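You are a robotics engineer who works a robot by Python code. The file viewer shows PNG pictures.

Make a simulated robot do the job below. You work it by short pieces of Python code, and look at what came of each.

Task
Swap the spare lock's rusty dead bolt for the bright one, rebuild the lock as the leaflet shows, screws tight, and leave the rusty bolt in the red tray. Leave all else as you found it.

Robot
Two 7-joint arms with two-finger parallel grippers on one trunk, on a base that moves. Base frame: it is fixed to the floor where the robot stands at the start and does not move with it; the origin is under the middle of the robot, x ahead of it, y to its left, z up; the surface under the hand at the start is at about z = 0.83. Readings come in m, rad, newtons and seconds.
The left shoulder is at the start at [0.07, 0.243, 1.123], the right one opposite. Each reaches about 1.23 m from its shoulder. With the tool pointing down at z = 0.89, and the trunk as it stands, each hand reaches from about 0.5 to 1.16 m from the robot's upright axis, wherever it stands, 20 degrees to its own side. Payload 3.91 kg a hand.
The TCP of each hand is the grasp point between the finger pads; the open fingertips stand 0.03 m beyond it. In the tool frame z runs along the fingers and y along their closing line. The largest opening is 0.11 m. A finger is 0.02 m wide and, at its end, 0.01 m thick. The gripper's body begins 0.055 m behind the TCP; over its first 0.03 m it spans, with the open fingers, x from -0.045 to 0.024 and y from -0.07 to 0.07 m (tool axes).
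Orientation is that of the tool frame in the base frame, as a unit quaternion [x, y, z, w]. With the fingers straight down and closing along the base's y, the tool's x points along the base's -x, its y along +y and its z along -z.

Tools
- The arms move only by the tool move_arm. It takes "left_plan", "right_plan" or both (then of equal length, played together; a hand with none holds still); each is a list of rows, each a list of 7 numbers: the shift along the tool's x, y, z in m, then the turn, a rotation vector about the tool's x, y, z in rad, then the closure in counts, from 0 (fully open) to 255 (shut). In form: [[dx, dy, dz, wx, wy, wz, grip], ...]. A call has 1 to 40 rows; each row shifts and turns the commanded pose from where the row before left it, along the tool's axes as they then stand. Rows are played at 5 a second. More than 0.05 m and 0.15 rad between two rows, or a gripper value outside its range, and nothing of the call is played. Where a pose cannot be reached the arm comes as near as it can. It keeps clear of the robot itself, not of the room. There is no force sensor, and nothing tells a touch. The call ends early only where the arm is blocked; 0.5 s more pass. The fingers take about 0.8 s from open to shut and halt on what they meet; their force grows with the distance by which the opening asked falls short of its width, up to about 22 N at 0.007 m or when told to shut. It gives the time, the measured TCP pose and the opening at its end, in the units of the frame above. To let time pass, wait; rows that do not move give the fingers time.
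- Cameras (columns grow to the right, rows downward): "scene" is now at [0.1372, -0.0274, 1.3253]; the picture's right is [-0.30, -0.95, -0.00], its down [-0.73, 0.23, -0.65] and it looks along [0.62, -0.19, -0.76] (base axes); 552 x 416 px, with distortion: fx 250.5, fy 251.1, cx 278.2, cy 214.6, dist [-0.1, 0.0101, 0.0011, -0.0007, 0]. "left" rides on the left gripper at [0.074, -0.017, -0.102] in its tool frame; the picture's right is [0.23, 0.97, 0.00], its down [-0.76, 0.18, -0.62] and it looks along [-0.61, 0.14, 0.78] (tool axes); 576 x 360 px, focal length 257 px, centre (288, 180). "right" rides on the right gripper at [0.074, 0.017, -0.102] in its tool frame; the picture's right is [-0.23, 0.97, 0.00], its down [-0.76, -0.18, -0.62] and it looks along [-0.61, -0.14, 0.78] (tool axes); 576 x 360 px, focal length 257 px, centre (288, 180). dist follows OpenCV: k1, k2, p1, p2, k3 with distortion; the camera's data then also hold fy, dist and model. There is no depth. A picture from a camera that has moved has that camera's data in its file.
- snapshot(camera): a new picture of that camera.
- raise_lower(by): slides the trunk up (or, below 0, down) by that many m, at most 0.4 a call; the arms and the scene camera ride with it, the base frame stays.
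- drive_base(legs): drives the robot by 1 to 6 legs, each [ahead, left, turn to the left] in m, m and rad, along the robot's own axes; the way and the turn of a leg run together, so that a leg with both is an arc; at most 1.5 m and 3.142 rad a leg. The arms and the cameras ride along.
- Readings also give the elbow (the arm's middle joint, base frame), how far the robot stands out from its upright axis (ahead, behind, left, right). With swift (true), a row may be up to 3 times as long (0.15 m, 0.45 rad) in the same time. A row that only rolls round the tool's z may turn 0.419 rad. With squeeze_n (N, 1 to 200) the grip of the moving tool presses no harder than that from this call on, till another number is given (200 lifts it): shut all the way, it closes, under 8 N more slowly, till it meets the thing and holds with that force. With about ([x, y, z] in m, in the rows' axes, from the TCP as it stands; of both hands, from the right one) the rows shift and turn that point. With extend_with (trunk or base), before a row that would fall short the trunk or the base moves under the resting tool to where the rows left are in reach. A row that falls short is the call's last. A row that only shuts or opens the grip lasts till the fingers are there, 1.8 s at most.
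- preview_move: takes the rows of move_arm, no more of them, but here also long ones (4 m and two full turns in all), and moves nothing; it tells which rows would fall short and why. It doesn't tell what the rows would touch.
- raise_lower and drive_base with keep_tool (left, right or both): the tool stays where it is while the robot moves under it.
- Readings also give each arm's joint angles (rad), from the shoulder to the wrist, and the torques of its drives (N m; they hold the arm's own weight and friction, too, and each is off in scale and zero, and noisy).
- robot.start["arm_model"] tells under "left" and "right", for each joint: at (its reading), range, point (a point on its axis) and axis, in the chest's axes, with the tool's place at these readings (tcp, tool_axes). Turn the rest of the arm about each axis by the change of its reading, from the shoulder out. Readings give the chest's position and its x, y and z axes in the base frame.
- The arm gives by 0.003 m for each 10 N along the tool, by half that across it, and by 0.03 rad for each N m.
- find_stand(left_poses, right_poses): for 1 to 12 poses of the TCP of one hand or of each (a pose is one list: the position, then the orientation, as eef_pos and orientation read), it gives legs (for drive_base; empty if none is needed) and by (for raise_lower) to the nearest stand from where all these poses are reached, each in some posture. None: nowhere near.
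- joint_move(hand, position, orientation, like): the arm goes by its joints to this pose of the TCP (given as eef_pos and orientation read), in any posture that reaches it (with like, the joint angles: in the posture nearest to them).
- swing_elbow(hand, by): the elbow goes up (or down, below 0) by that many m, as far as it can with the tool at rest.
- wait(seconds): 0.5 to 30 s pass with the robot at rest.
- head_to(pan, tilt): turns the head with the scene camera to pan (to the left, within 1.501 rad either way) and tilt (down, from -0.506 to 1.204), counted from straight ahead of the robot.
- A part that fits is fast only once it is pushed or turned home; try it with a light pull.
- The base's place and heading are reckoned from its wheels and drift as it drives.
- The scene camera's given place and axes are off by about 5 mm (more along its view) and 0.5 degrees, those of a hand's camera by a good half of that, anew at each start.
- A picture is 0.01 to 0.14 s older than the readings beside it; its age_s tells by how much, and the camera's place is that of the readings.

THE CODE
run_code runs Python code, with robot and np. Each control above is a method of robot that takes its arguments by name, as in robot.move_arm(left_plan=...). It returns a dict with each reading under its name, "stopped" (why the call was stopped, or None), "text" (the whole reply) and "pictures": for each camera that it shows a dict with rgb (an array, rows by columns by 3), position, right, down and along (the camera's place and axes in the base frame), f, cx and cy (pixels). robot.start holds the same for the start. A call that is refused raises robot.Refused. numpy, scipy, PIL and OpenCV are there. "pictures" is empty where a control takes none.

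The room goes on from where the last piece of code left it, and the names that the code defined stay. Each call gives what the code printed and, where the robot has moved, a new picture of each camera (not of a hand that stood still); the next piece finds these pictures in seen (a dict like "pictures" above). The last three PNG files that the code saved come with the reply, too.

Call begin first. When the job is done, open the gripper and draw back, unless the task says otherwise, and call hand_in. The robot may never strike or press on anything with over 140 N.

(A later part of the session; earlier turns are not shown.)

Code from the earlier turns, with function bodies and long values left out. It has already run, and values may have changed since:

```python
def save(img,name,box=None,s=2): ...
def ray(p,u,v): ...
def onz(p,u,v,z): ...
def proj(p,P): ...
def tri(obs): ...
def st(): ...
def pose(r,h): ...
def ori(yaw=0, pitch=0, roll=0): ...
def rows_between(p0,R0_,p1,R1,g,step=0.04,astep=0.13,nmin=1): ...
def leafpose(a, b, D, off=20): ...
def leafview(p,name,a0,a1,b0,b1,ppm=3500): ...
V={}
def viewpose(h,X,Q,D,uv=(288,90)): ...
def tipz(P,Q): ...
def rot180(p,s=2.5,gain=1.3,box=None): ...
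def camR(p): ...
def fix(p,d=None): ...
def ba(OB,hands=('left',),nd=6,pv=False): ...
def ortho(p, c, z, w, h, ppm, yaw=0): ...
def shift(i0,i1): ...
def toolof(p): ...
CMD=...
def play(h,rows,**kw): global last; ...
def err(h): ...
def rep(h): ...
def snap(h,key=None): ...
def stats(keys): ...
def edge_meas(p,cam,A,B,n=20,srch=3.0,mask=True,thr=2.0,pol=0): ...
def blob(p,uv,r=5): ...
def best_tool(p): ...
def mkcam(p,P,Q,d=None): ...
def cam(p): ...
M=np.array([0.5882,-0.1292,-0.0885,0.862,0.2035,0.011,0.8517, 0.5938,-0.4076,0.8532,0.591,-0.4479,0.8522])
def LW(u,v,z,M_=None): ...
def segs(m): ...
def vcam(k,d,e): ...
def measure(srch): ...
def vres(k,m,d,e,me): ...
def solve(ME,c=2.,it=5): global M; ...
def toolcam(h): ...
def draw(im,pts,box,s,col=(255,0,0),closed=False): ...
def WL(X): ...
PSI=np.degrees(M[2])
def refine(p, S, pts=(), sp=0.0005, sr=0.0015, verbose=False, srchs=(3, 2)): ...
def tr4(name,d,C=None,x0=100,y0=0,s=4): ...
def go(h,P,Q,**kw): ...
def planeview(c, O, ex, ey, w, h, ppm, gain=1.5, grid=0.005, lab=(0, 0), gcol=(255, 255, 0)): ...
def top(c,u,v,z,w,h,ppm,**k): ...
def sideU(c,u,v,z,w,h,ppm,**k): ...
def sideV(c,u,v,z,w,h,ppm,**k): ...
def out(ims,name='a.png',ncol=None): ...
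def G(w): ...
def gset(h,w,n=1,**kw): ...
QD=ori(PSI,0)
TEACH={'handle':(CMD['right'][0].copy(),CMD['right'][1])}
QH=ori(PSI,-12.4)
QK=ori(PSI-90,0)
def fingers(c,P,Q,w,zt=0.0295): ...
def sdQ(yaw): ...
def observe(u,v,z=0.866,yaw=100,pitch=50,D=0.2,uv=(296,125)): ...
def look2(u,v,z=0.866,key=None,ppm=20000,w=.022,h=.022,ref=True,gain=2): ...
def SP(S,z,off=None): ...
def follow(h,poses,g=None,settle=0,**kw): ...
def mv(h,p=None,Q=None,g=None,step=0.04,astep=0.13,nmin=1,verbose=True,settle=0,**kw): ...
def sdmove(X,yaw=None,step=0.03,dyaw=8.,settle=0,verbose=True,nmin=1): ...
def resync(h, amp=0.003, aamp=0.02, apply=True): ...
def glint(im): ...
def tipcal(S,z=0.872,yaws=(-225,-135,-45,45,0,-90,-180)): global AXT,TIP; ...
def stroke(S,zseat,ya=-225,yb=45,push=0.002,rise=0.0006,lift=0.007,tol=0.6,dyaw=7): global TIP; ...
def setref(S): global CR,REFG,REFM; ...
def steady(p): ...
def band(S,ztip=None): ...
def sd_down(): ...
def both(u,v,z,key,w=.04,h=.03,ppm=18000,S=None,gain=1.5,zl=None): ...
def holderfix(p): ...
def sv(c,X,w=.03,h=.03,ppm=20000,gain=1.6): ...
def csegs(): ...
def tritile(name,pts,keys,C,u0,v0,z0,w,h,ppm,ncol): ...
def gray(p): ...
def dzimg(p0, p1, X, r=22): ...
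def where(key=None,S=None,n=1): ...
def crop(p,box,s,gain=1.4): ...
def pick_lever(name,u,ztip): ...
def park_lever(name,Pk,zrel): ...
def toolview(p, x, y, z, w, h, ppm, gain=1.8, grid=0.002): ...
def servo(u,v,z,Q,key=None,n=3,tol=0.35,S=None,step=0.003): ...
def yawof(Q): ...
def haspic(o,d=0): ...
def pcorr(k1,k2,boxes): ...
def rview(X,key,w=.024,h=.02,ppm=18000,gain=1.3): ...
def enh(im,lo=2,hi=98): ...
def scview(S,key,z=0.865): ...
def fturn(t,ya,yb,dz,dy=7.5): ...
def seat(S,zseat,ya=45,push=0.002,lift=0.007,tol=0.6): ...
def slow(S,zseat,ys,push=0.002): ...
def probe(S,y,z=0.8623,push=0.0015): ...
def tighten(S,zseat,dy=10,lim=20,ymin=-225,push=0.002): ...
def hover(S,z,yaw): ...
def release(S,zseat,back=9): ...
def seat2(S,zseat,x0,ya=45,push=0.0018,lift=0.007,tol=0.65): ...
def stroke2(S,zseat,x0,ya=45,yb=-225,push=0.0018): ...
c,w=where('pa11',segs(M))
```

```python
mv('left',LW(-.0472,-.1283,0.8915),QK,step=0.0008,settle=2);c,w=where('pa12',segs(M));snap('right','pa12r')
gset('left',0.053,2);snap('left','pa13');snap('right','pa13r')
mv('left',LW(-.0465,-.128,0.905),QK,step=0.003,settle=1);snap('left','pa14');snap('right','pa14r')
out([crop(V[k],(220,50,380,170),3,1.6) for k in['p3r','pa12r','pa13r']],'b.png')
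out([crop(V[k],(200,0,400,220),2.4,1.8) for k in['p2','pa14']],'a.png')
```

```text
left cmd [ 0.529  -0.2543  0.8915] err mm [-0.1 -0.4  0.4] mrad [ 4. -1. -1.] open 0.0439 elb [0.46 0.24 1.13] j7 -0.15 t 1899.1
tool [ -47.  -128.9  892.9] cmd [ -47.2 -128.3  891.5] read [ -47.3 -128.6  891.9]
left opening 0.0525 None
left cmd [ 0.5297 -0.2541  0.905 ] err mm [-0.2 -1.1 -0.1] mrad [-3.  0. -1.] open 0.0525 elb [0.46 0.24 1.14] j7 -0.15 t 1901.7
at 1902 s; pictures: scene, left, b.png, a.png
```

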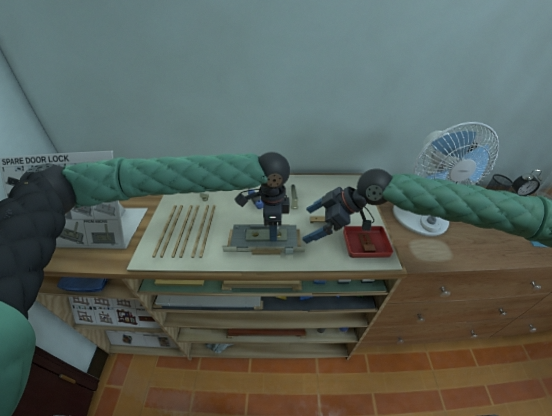

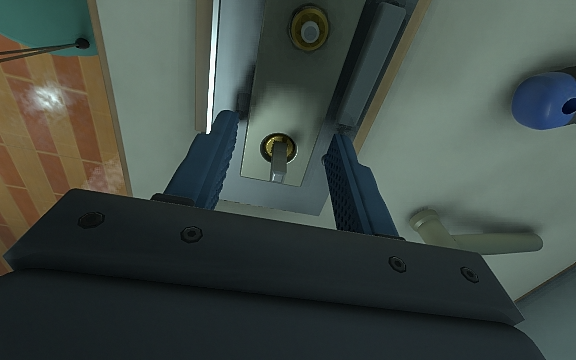

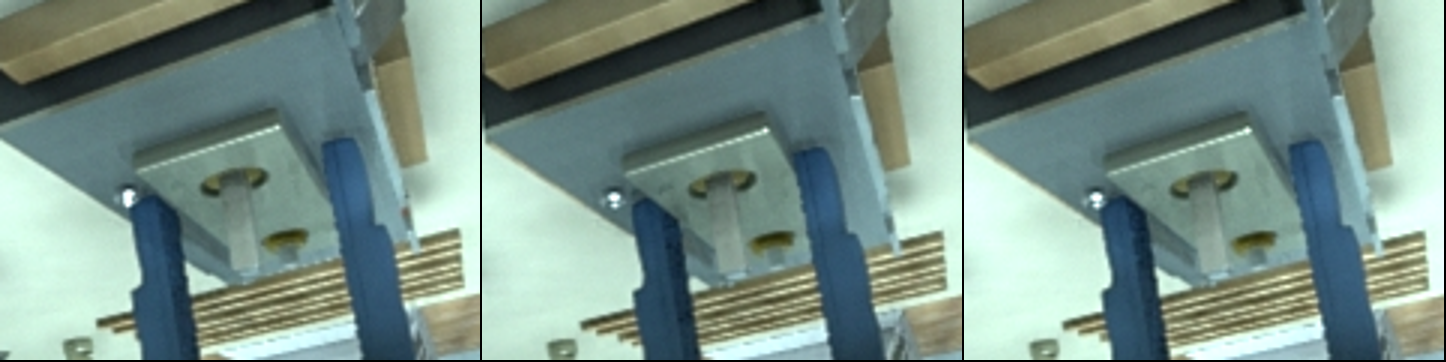

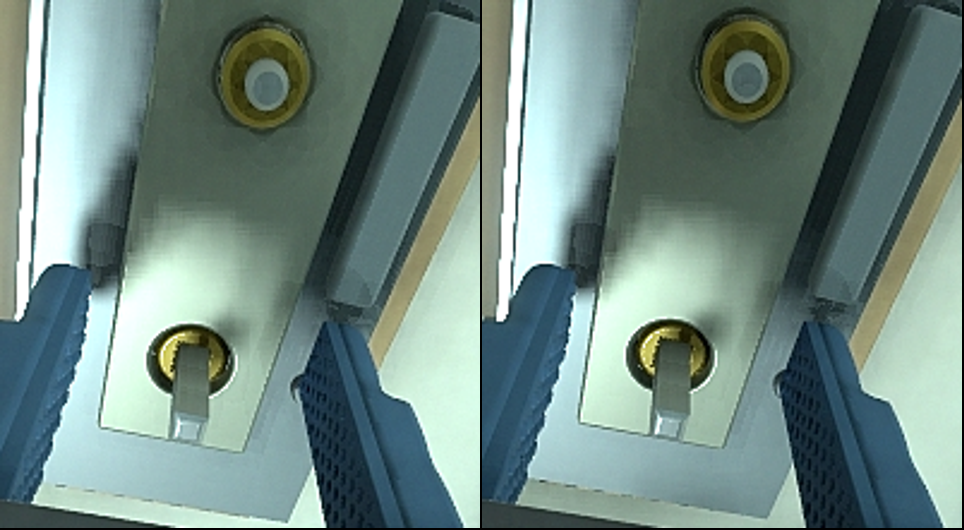

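```python
go('left',LW(-.046,-.128,0.96),QK,step=0.012)
go('left',LW(.155,.130,0.96),QK,g=G(0.03),step=0.035)
go('right',*V['k0r']['cmd'],step=0.02,settle=1)
go('left',LW(.155,.130,0.895),QK,step=0.015,settle=1)
go('left',LW(.155,.130,0.8782),QK,step=0.003,settle=2);snap('left','ka0')
for k in['knob','knob_park']:print(k,(WL(TEACH[k][0])*1000).round(1))
for k in['k0l','k1l','k2l','k3l','k4l','k5l','k6l']:print(k,V[k]['open'],end=';')
out([crop(V[k],(215,70,355,210),3,1.8) for k in['k4l','k5l','k6l','ka0']],'a.png')
pcorr('k6l','ka0',[(255,105,315,185)])
```

```text
left cmd [ 0.5303 -0.2541  0.96  ] err mm [ 0.4 -1.5 -0.5] mrad [-3.  0. -1.] open 0.0525 elb [0.46 0.25 1.16] j7 -0.14 t 1903.2
left cmd [ 0.7541 -0.0157  0.96  ] err mm [-0.1 -0.  -0.4] mrad [-1.  2. -1.] open 0.0298 elb [0.4  0.35 1.18] j7 -0.77 t 1906.3
right cmd [ 0.4515 -0.3339  0.95  ] err mm [-0.5 -1.8  1.7] mrad [ 3. -1. -2.] open 0.1101 elb [ 0.18 -0.91  1.12] j7 0.29 t 1907.7
left cmd [ 0.754  -0.0156  0.895 ] err mm [-0.8 -1.8  0.6] mrad [-1.  2. -1.] open 0.0298 elb [0.4  0.34 1.16] j7 -0.78 t 1909.2
left cmd [ 0.754  -0.0156  0.8782] err mm [-1.4 -0.1  0.2] mrad [-1.  2. -1.] open 0.0298 elb [0.4  0.34 1.15] j7 -0.78 t 1910.9
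knob [-46.  -72.7 912. ]
knob_park [155.  130.  878.2]
k0l 0.0299;k1l 0.007;k2l 0.007;k3l 0.007;k4l 0.007;k5l 0.0199;k6l 0.0349;(255, 105) [0.5  2.89] 0.7
at 1911 s; pictures: scene, right, left, a.png
```

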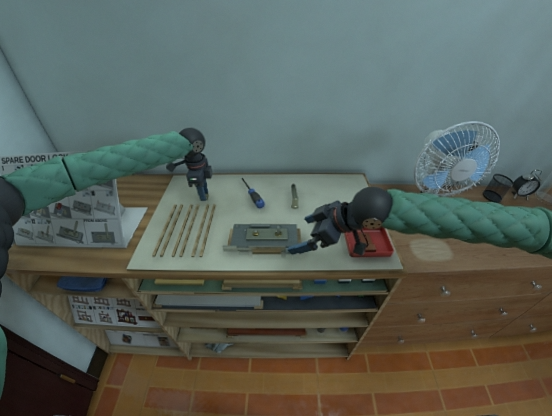

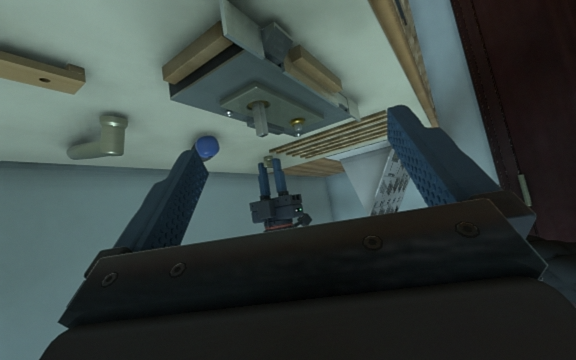

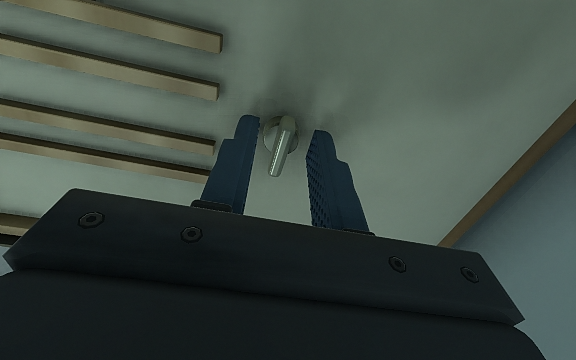

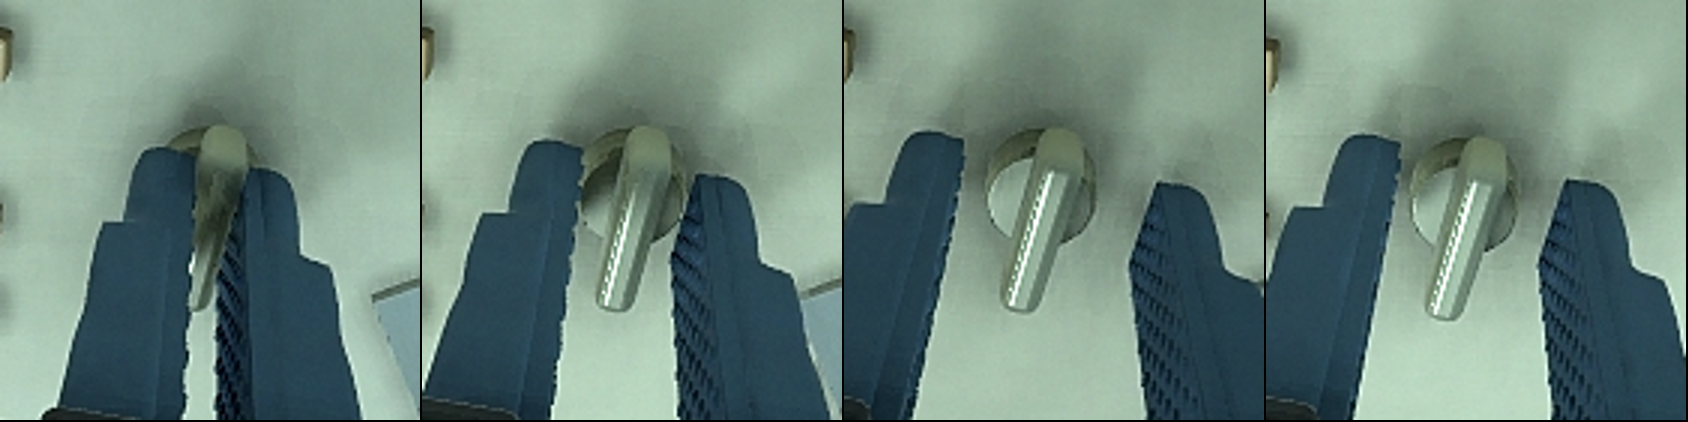

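```python
go('left',LW(.1556,.1285,0.8785),QK,step=0.002,settle=2);snap('left','ka1')
pcorr('k6l','ka1',[(255,105,315,185),(150,20,230,110),(0,0,100,130)])
gset('left',0.018,1);gset('left',None,3);snap('left','ka2')
mv('left',CMD['left'][0]+[0,0,0.012],step=0.002,settle=1);snap('left','ka3')
out([crop(V[k],(235,80,335,200),4,1.8) for k in['k3l','k4l','ka2','ka3']],'a.png')
```

```text
left cmd [ 0.7545 -0.0172  0.8785] err mm [ 0.8 -0.7  0.6] mrad [-1.  2. -1.] open 0.0298 elb [0.4  0.34 1.15] j7 -0.78 t 1911.6
(255, 105) [-0.55 -0.05] 0.69
(150, 20) [-0.59 -0.05] 0.96
(0, 0) [1.58 0.52] 0.57
left opening 0.0176 None
left opening 0.0069 None
left cmd [ 0.7545 -0.0172  0.8905] err mm [-2.3 -1.1  0.3] mrad [-1.  5.  0.] open 0.0069 elb [0.4  0.34 1.15] j7 -0.78 t 1914.7
at 1915 s; pictures: scene, left, a.png
```

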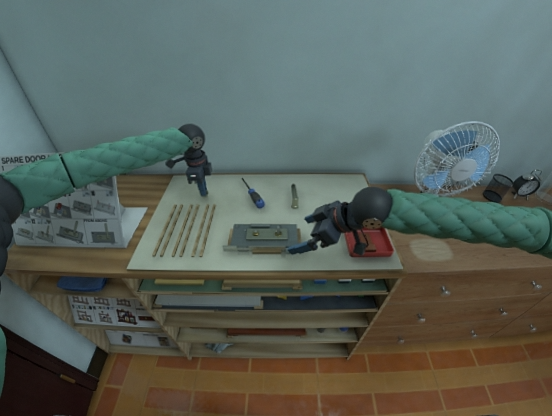

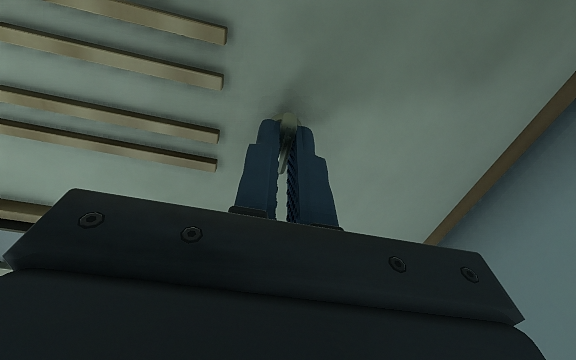

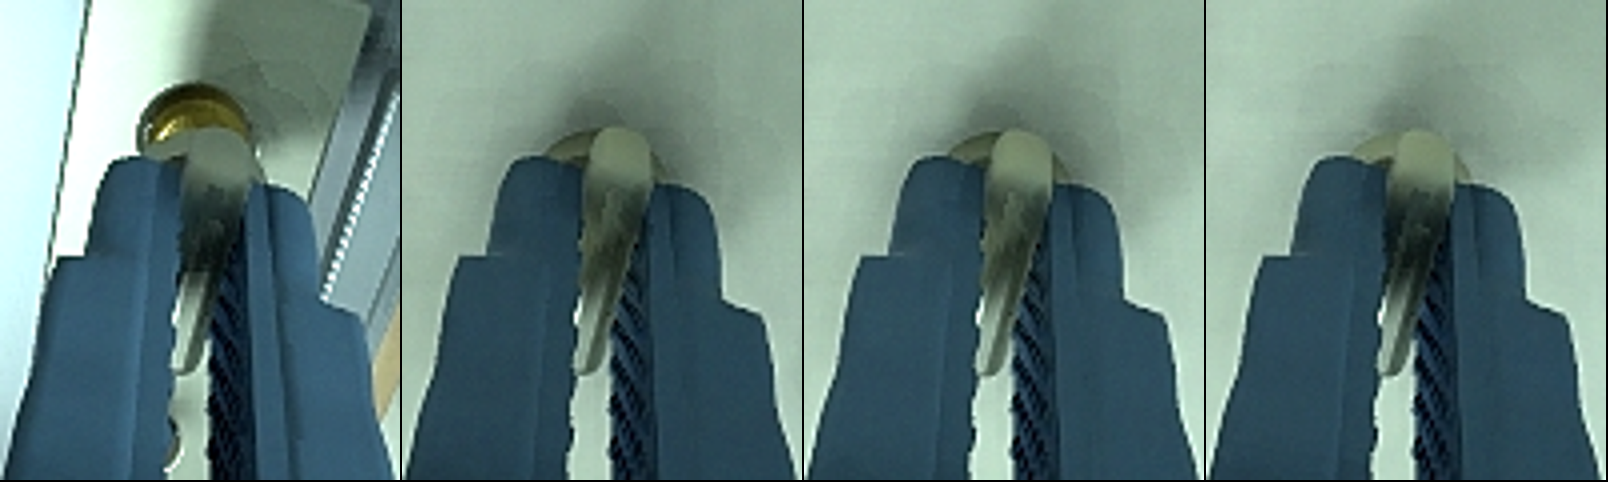

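```python
go('left',np.r_[CMD['left'][0][:2],0.96],QK,step=0.015)
go('left',LW(-.0468,-.0727,0.96),QK,step=0.03)
go('left',LW(-.0468,-.0727,0.928),QK,step=0.006,settle=2);c,w=where('ka4',segs(M));snap('right','ka4r')
for k in['k0l','k1l','k2l','k3l']:print(k,(WL(refine(V[k],segs(M))['tool'][0])*1000).round(1))
out([crop(V[k],(235,70,335,170),5,1.8) for k in['k3l','ka4']]+[crop(V[k],(265,100,335,170),7,1.6) for k in['k3r','ka4r']],'a.png',2)
pcorr('k3l','ka4',[(262,95,305,118),(180,0,380,100)])
```

```text
left cmd [ 0.7544 -0.0171  0.96  ] err mm [ 0.6 -0.7  0.8] mrad [0. 3. 0.] open 0.0069 elb [0.4  0.35 1.18] j7 -0.77 t 1916.1
left cmd [ 0.5345 -0.199   0.96  ] err mm [ 0.4 -1.2 -2.2] mrad [ 3.  0. -1.] open 0.0069 elb [0.44 0.29 1.17] j7 -0.20 t 1918.9
left cmd [ 0.5345 -0.199   0.928 ] err mm [0.5 0.  1.4] mrad [ 3. -3. -1.] open 0.0069 elb [0.43 0.3  1.15] j7 -0.20 t 1920.6
tool [-46.  -72.2 928.2] cmd [-46.8 -72.7 928. ] read [-46.3 -72.6 929.4]
k0l [-45.7 -73.3 912.5]
k1l [-45.8 -73.2 912.3]
k2l [-45.7 -73.7 918.4]
k3l [-45.7 -73.  928.3]
(262, 95) [-1.37  0.9 ] 0.93
(180, 0) [-1.99  1.21] 0.53
at 1921 s; pictures: scene, left, a.png
```

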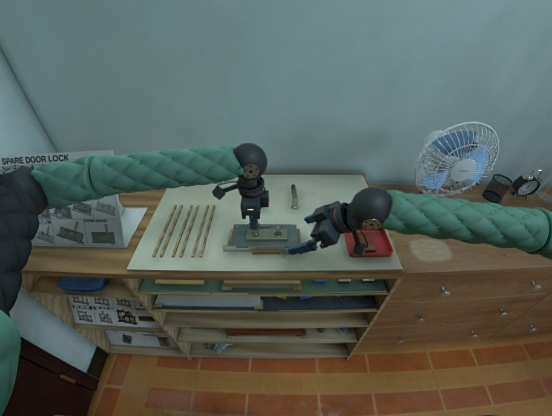

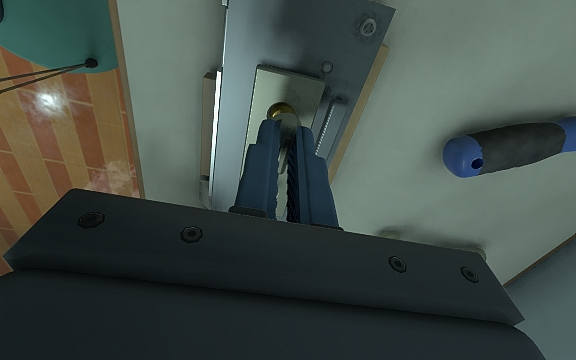

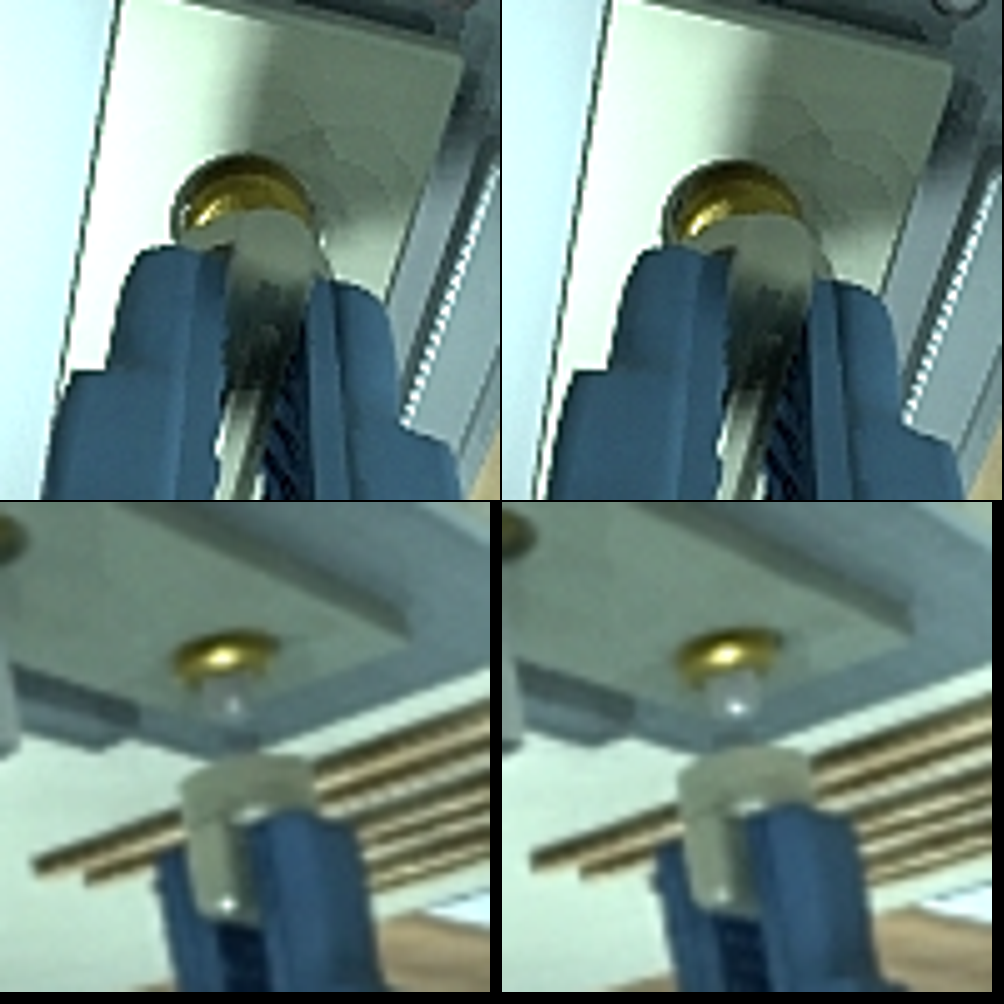

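```python
go('left',LW(-.0477,-.0734,0.928),QK,step=0.002,settle=2);snap('left','ka5');snap('right','ka5r')
pcorr('k3l','ka5',[(262,95,305,118),(180,0,380,100)])
go('left',LW(-.0477,-.0734,0.918),QK,step=0.0012,settle=2);c,w=where('ka6',segs(M));snap('right','ka6r')
pcorr('k2l','ka6',[(180,0,380,100)])
out([crop(V[k],(265,100,335,170),6,1.6) for k in['k3r','ka5r','k2r','ka6r']],'a.png',4)
```

```text
left cmd [ 0.5335 -0.1996  0.928 ] err mm [ 1.  -1.1 -1.5] mrad [ 3.  0. -1.] open 0.0069 elb [0.43 0.29 1.15] j7 -0.20 t 1921.3
(262, 95) [0.09 0.5 ] 0.92
(180, 0) [-0.    0.52] 0.62
left cmd [ 0.5335 -0.1996  0.918 ] err mm [ 0.2 -0.2  0.3] mrad [ 3.  0. -1.] open 0.0069 elb [0.43 0.29 1.14] j7 -0.20 t 1923.6
tool [-47.1 -72.9 918.3] cmd [-47.7 -73.4 918. ] read [-47.6 -73.5 918.3]
(180, 0) [0.91 1.65] 0.65
at 1924 s; pictures: scene, left, a.png
```

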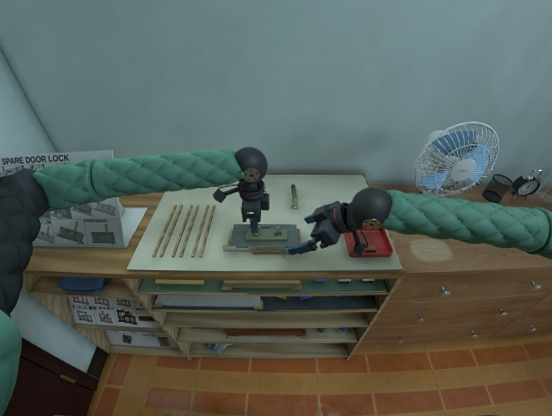

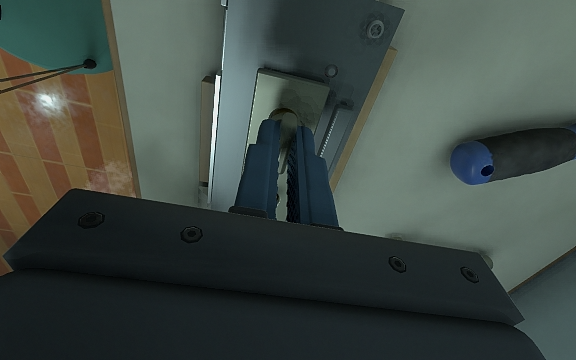

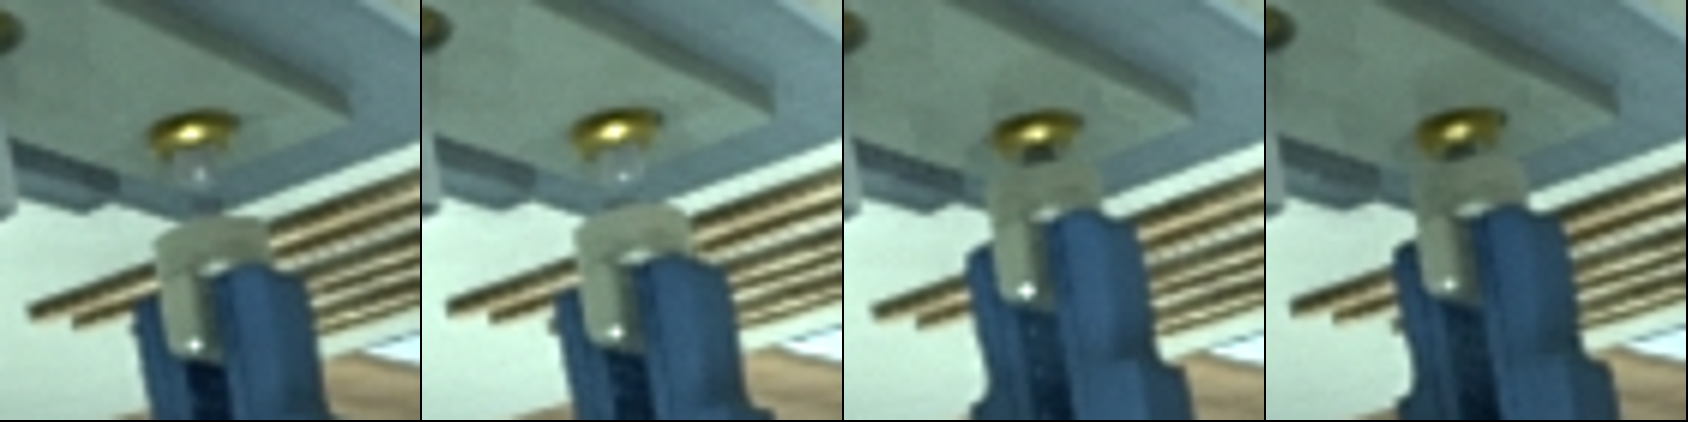

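```python
go('left',LW(-.0474,-.0736,0.9145),QK,step=0.0008,settle=2);c,w=where('ka7',segs(M));snap('right','ka7r')
if err('left')[0][2]<2.2:
    go('left',LW(-.0474,-.0736,0.9100),QK,step=0.0008,settle=2)
c,w=where('ka8',segs(M));snap('right','ka8r')
out([crop(V[k],(265,100,335,170),6,1.6) for k in['k0r','ka7r','ka8r']]+[crop(V[k],(235,80,335,180),4.2,1.8) for k in['k1l','ka7','ka8']],'a.png',3)
```

```text
left cmd [ 0.5338 -0.1999  0.9145] err mm [-0.7 -0.9 -0.8] mrad [ 3.  0. -1.] open 0.0069 elb [0.43 0.29 1.14] j7 -0.20 t 1925.1
tool [-47.2 -73.2 913.9] cmd [-47.4 -73.6 914.5] read [-48.1 -74.6 913.7]
left cmd [ 0.5338 -0.1999  0.91  ] err mm [3.3 0.4 2.3] mrad [-1. -4. -3.] open 0.0069 elb [0.43 0.29 1.14] j7 -0.20 t 1926.8
tool [-45.6 -73.4 911.4] cmd [-47.4 -73.6 910. ] read [-44.2 -72.9 912.3]
at 1927 s; pictures: scene, left, a.png
```

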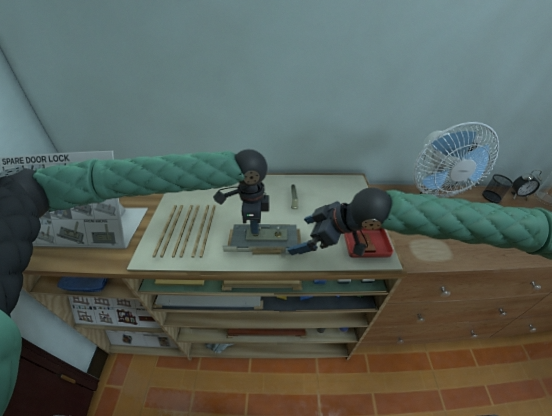

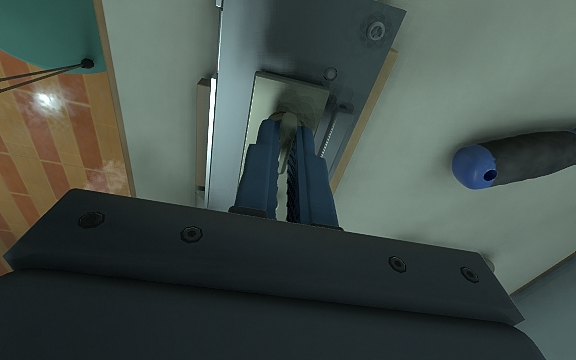

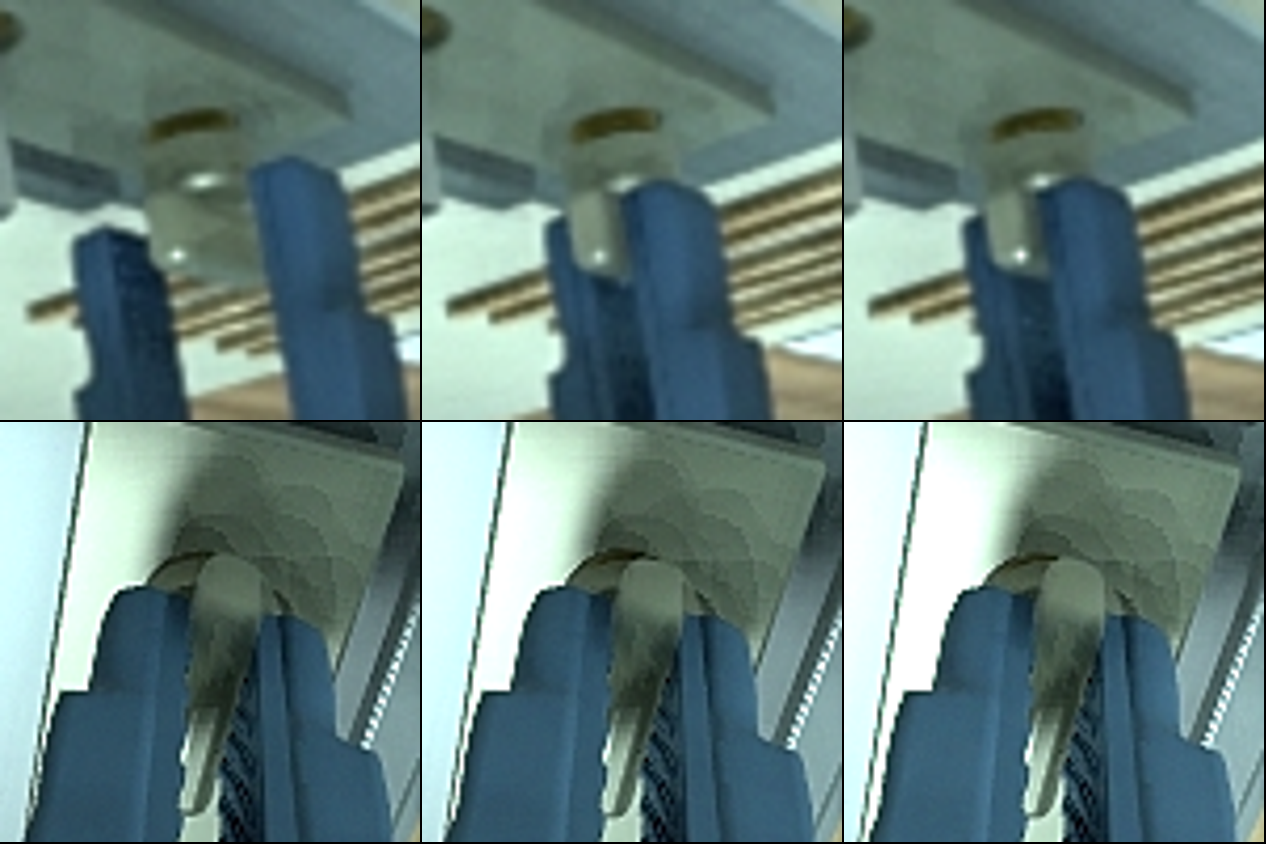

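```python
def gl(k,box):
    g=V[k]['rgb'].astype(float).min(2);x0,y0,x1,y1=box;s=g[y0:y1,x0:x1];w=np.maximum(s-(s.max()*.6+s.min()*.4),0);yy,xx=np.mgrid[y0:y1,x0:x1];return round((w*xx).sum()/w.sum(),2),round((w*yy).sum()/w.sum(),2)
go('left',LW(-.0466,-.0736,0.9085),QK,step=0.0008,settle=2);snap('right','ka9r')
for z in(0.9118,0.9135,0.915):
    go('left',LW(-.0466,-.0736,z),QK,step=0.001,settle=2);where(None,segs(M));snap('right','kp%d'%round(z*1e4))
ks=['k0r','ka8r','ka9r','kp9118','kp9135','kp9150']
print([(k,gl(k,(291,139,298,149))) for k in ks])
out([crop(V[k],(275,105,325,160),6,1.6) for k in ks],'a.png',3)
```

```text
left cmd [ 0.5346 -0.1999  0.9085] err mm [2.5 0.4 3.8] mrad [ 0. -3. -3.] open 0.0069 elb [0.43 0.29 1.14] j7 -0.21 t 1927.9
left cmd [ 0.5346 -0.1999  0.9118] err mm [2.5 0.4 0.5] mrad [0. 0. 0.] open 0.0069 elb [0.44 0.29 1.14] j7 -0.21 t 1929.2
tool [-45.6 -72.6 911.8] cmd [-46.6 -73.6 911.8] read [-44.2 -72.9 912.3]
left cmd [ 0.5346 -0.1999  0.9135] err mm [ 2.5  0.4 -1.2] mrad [0. 0. 0.] open 0.0069 elb [0.44 0.29 1.14] j7 -0.21 t 1930.1
tool [-45.9 -72.6 912.6] cmd [-46.6 -73.6 913.5] read [-44.2 -72.9 912.3]
left cmd [ 0.5346 -0.1999  0.915 ] err mm [ 0.7 -1.2  1.3] mrad [ 0. -3.  0.] open 0.0069 elb [0.43 0.29 1.14] j7 -0.20 t 1931.2
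tool [-46.  -73.7 915.4] cmd [-46.6 -73.6 915. ] read [-45.8 -74.7 916.3]
[('k0r', (np.float64(294.06), np.float64(142.05))), ('ka8r', (np.float64(293.88), np.float64(142.05))), ('ka9r', (np.float64(293.2), np.float64(141.85))), ('kp9118', (np.float64(293.85), np.float64(142.0))), ('kp9135', (np.float64(293.9), np.float64(142.0))), ('kp9150', (np.float64(293.05), np.float64(143.69)))]
at 1931 s; pictures: scene, a.png
```

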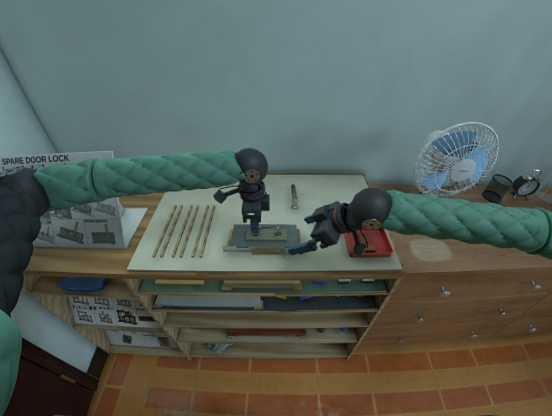

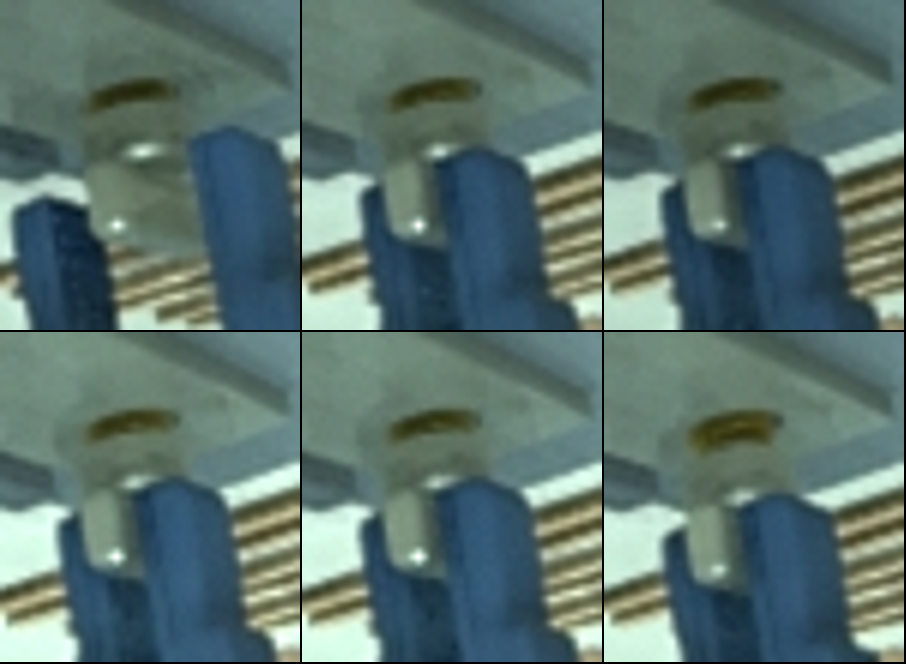

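```python
go('left',LW(-.0466,-.0736,0.9083),QK,step=0.0008,settle=3);snap('right','kb0')
go('left',LW(-.0462,-.0733,0.9112),QK,step=0.001,settle=2);snap('right','kb1')
gset('left',0.016,2);gset('left',0.03,1);snap('right','kb2');snap('left','kb2l')
go('left',LW(-.0462,-.0733,0.94),QK,step=0.006,settle=1);snap('right','kb3')
ks=['k0r','kb0','kb1','kb2','kb3']
print([(k,gl(k,(291,139,298,149))) for k in ks])
out([crop(V[k],(275,105,325,160),6,1.6) for k in ks],'a.png',5)
out([crop(V[k],(235,80,335,190),4.2,1.8) for k in['k0l','kb2l']],'b.png')
```

```text
left cmd [ 0.5346 -0.1999  0.9083] err mm [ 0.9 -2.1  5.2] mrad [-1.  2.  0.] open 0.0069 elb [0.43 0.29 1.14] j7 -0.21 t 1933.7
left cmd [ 0.5351 -0.1997  0.9112] err mm [ 0.3 -2.3  2.4] mrad [0. 0. 0.] open 0.0069 elb [0.43 0.29 1.14] j7 -0.21 t 1934.8
left opening 0.016 None
left opening 0.0298 None
left cmd [ 0.535  -0.1997  0.94  ] err mm [ 0.4 -3.   0.6] mrad [3. 0. 0.] open 0.0298 elb [0.44 0.29 1.15] j7 -0.20 t 1937.8
[('k0r', (np.float64(294.06), np.float64(142.05))), ('kb0', (np.float64(293.48), np.float64(141.9))), ('kb1', (np.float64(293.44), np.float64(141.69))), ('kb2', (np.float64(294.07), np.float64(142.26))), ('kb3', (np.float64(294.0), np.float64(142.0)))]
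at 1938 s; pictures: scene, left, a.png, b.png
```

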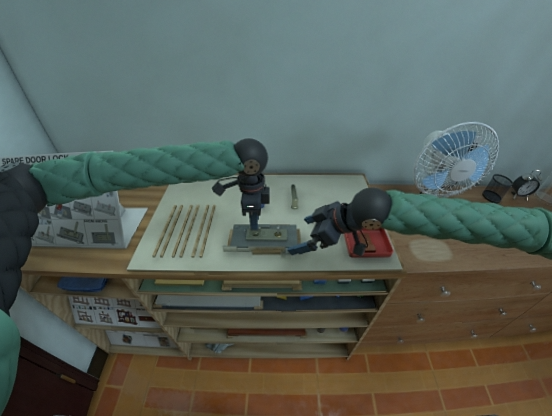

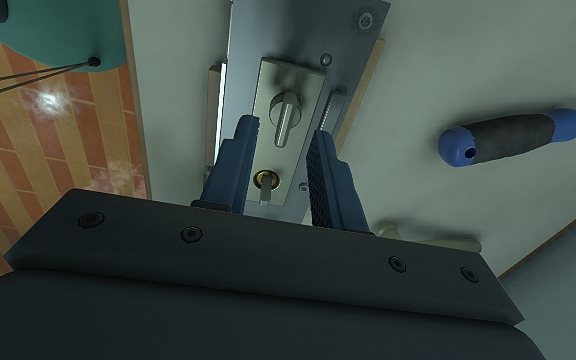

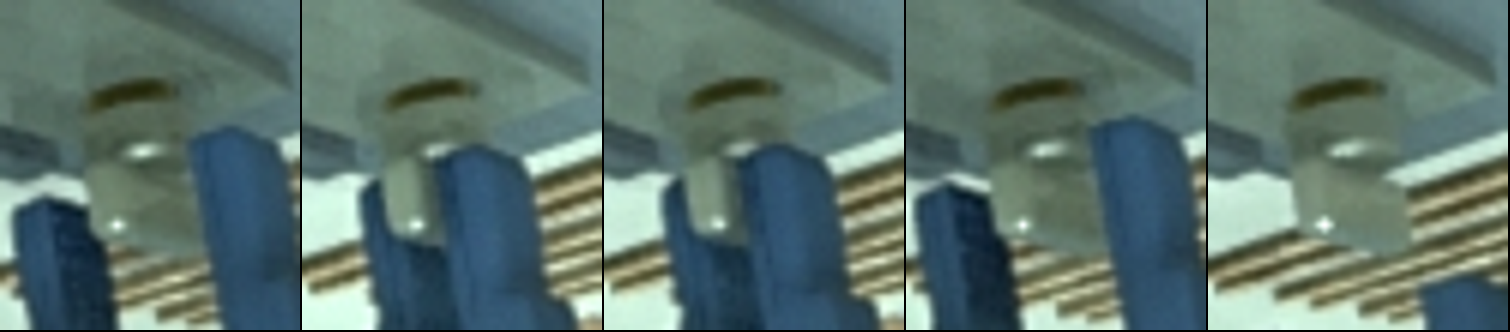

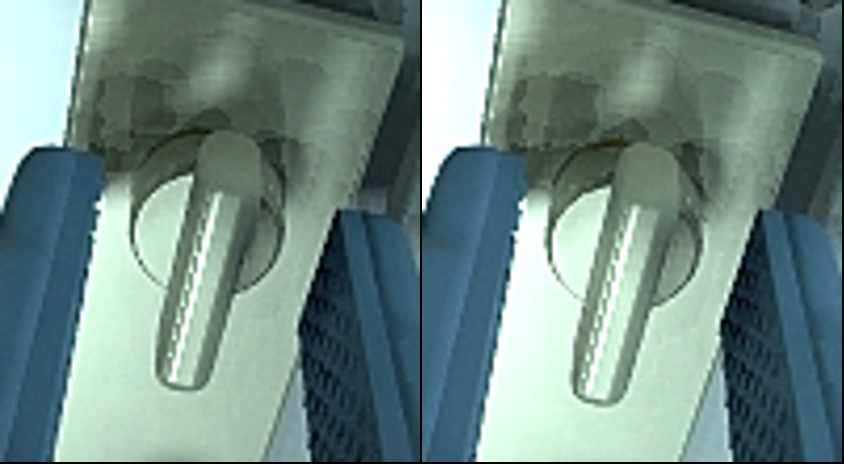

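```python
go('left',LW(-.02,-.03,1.0),QK,g=0)
Ph4,Qh4=V['h4l']['cmd']
go('left',Ph4+[0,0,0.045],Qh4)
go('left',Ph4,Qh4,step=0.015,settle=1)
go('right',LW(-.08,-.215,1.0),ori(PSI+50,30),g=G(0.045))
go('right',LW(.11,-.2,0.97),QH)
resync('right')
go('right',LW(.11,-.2,0.91),QH,step=0.015,settle=1);snap('right','ha0');snap('left','ha0l')
for k in['handle','handle_park']:print(k,(WL(TEACH[k][0])*1000).round(1))
for k in['h0r','h1r','h2r','h3r','h5r','h6r','h7r','h8r','h9r','h10r']:print(k,V[k]['open'],end=';')
out([crop(V[k],(200,50,380,230),2,1.6) for k in['h1r','h3r','h5r','h6r','h8r','h10r','ha0']],'a.png',4)
```

```text
left cmd [ 0.5651 -0.1589  1.    ] err mm [ 1.1 -2.3  0.1] mrad [5. 2. 0.] open 0.1093 elb [0.42 0.32 1.19] j7 -0.29 t 1938.8
left cmd [ 0.6817 -0.1983  0.9984] err mm [ 1.4  1.1 -0.2] mrad [ 5. -2.  1.] open 0.1093 elb [0.39 0.35 1.1 ] j7 -0.37 t 1940.6
left cmd [ 0.6817 -0.1983  0.9535] err mm [ 1.3 -0.4 -0.9] mrad [ 6. -1.  0.] open 0.1093 elb [0.38 0.34 1.08] j7 -0.39 t 1941.7
right cmd [ 0.4885 -0.3377  1.    ] err mm [-0.7 -0.4  1.4] mrad [-2.  4. -3.] open 0.0446 elb [ 0.25 -0.88  1.15] j7 0.58 t 1942.8
right cmd [ 0.6791 -0.3402  0.9699] err mm [ 0.9 -0.8 -0. ] mrad [-3.  3. -5.] open 0.0446 elb [ 0.38 -0.73  1.16] j7 1.05 t 1945.0
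right resync [-0.1 -1.2  0.2 -2.3 -2.1  1.8] sd [0.8 0.7 0.5 2.6 2.4 2.3]
right cmd [ 0.679  -0.3401  0.91  ] err mm [1.8 0.2 0.2] mrad [1. 2. 1.] open 0.0446 elb [ 0.38 -0.72  1.13] j7 1.02 t 1952.8
handle [ -46.  -140.7  910. ]
handle_park [ 110.  -200.   882.5]
h0r 0.0452;h1r 0.0207;h2r 0.0207;h3r 0.0207;h5r 0.0207;h6r 0.0267;h7r 0.0267;h8r 0.0338;h9r 0.0338;h10r 0.0338;
at 1953 s; pictures: scene, right, left, a.png
```

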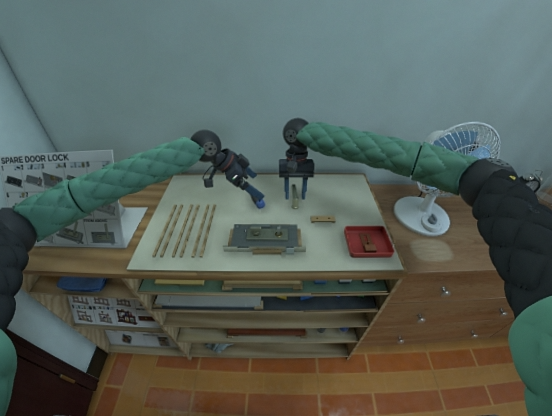

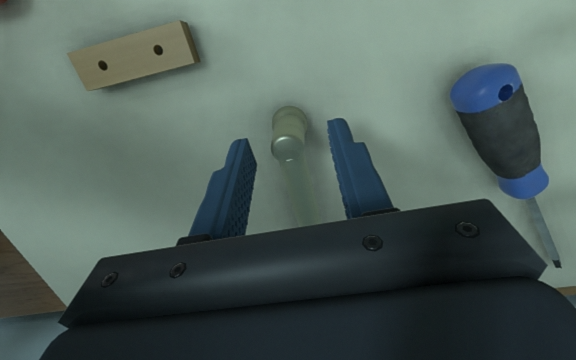

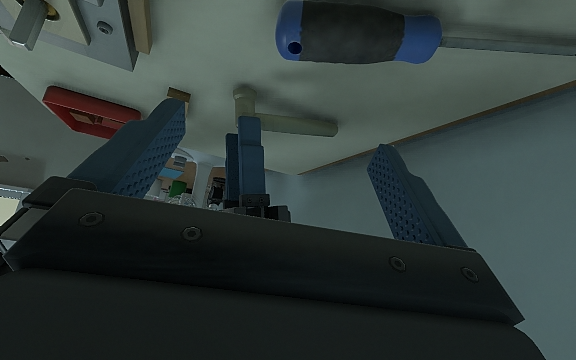

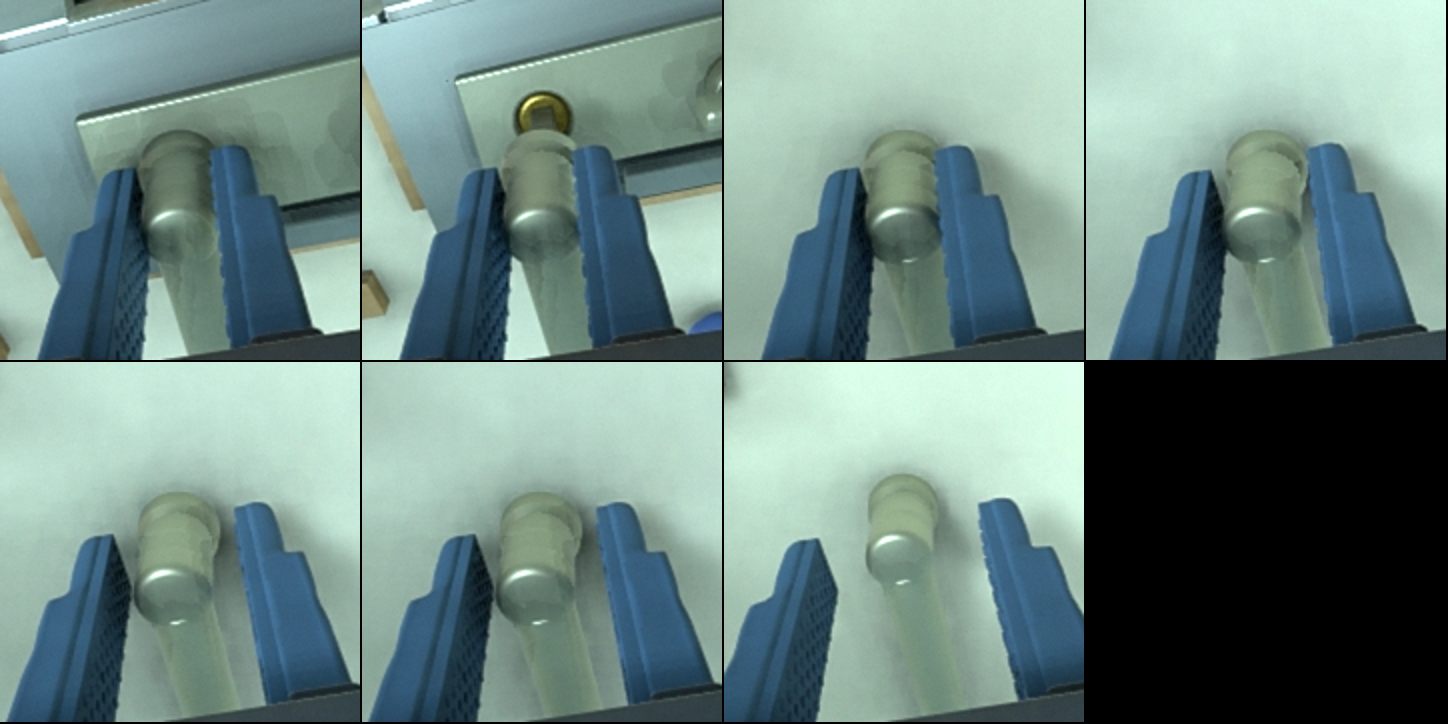

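```python
go('right',LW(.11,-.2,0.8825),QH,step=0.005,settle=2);snap('right','ha1')
pcorr('h10r','ha1',[(262,110,315,190)])
gset('right',0.034,1);gset('right',0.026,2);snap('right','ha2')
gset('right',None,3);snap('right','ha3');snap('left','ha3l')
pcorr('h5r','ha3',[(266,110,306,190),(280,180,312,220)])
out([crop(V[k],(230,90,350,230),3,1.6) for k in['h10r','ha1','h5r','ha3']],'a.png',4)
```

```text
right cmd [ 0.679  -0.3401  0.8825] err mm [-0.2  0.6 -0.3] mrad [3. 2. 1.] open 0.0446 elb [ 0.38 -0.72  1.12] j7 1.01 t 1954.6
(262, 110) [-1.43  0.74] 0.87
right opening 0.0337 None
right opening 0.0259 None
right opening 0.0207 None
(266, 110) [-0.2 -0.7] 0.92
(280, 180) [-0.01  0.02] 1.05
at 1957 s; pictures: scene, right, a.png
```

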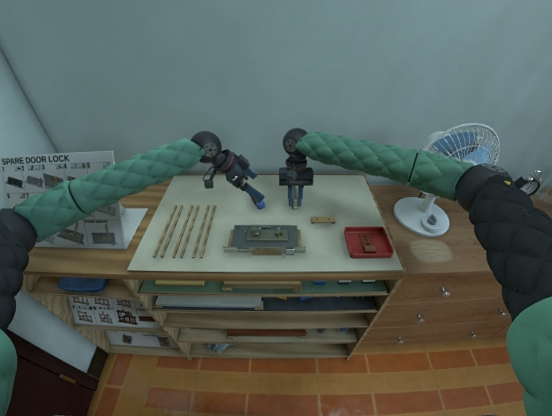

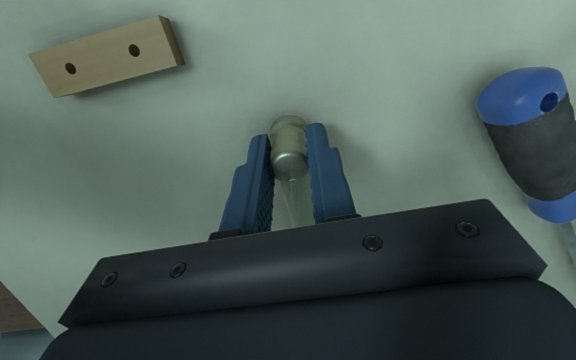

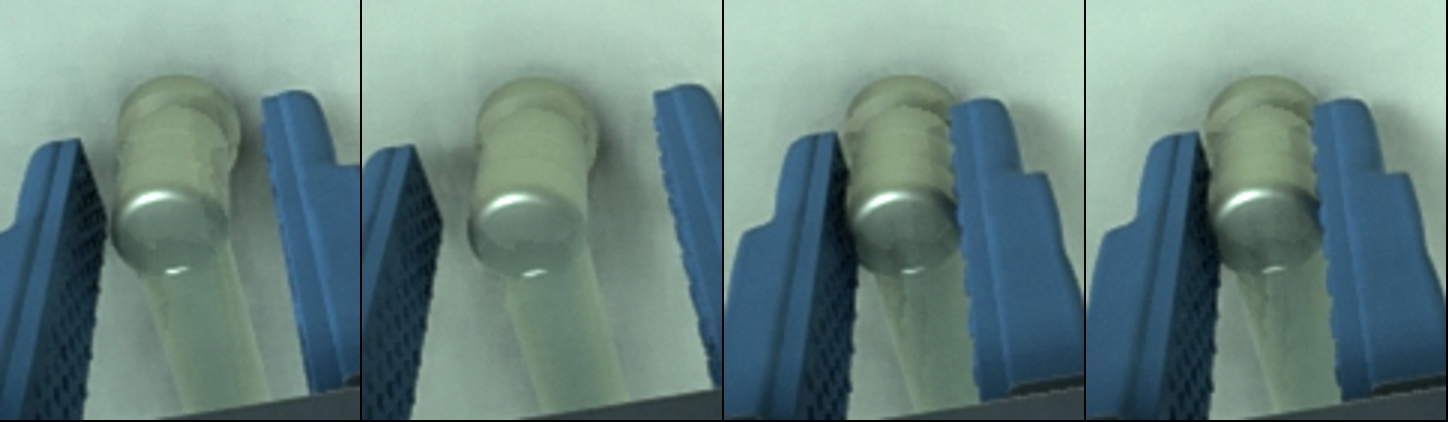

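```python
go('right',LW(.11,-.2,0.90),QH,step=0.003,settle=1);snap('right','ha4')
go('right',LW(.11,-.2,0.965),QD,step=0.012,astep=0.04)
Ph0,Qh0=V['h0l']['cmd']
go('left',Ph4+[0,0,0.04],Qh4,step=0.015)
go('left',Ph0+[0,0,0.04],Qh0)
go('left',Ph0,Qh0,step=0.012,settle=1)
go('right',LW(-.046,-.1407,0.965),QD,step=0.02)
go('right',LW(-.046,-.1407,0.945),QD,step=0.005,settle=2);snap('right','ha5');snap('left','ha5l')
pcorr('h3r','ha5',[(266,118,306,190),(250,85,295,115),(340,40,420,130),(180,0,380,90)])
out([crop(V[k],(230,70,350,230),3.5,1.6) for k in['h3r','ha5']]+[crop(V[k],(200,60,360,200),3.5,1.8) for k in['h3l','ha5l']],'a.png',2)
```

```text
right cmd [ 0.679  -0.3401  0.9   ] err mm [0.4 0.7 0.4] mrad [-1.  8.  1.] open 0.0207 elb [ 0.38 -0.72  1.13] j7 1.02 t 1958.5
right cmd [ 0.679  -0.3401  0.965 ] err mm [ 0.1  0.5 -0.3] mrad [-2.  2.  4.] open 0.0207 elb [ 0.37 -0.74  1.17] j7 1.10 t 1960.1
left cmd [ 0.6817 -0.1983  0.9935] err mm [ 0.5 -0.3  0.7] mrad [ 3. -1.  0.] open 0.1093 elb [0.39 0.35 1.09] j7 -0.36 t 1961.8
left cmd [ 0.5129 -0.1186  0.9868] err mm [ 0.8 -0.9 -0.2] mrad [-2.  1.  1.] open 0.1093 elb [0.27 0.46 1.1 ] j7 -0.39 t 1963.4
left cmd [ 0.5129 -0.1186  0.9468] err mm [-0.5 -0.4 -0.7] mrad [-2.  3. -3.] open 0.1093 elb [0.27 0.46 1.08] j7 -0.42 t 1964.6
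right cmd [ 0.5291 -0.2669  0.965 ] err mm [-0.2  2.2  0.4] mrad [-2.  2.  4.] open 0.0207 elb [ 0.37 -0.75  1.15] j7 1.43 t 1966.8
right cmd [ 0.5291 -0.2669  0.945 ] err mm [0.5 1.3 1.3] mrad [-2.  4.  4.] open 0.0207 elb [ 0.37 -0.74  1.14] j7 1.43 t 1968.3
(266, 118) [-0.16 -0.6 ] 0.97
(250, 85) [-2.08 -1.11] 0.84
(340, 40) [-4.15  0.36] 0.75
(180, 0) [-1.5  -0.01] 0.94
at 1968 s; pictures: scene, right, left, a.png
```

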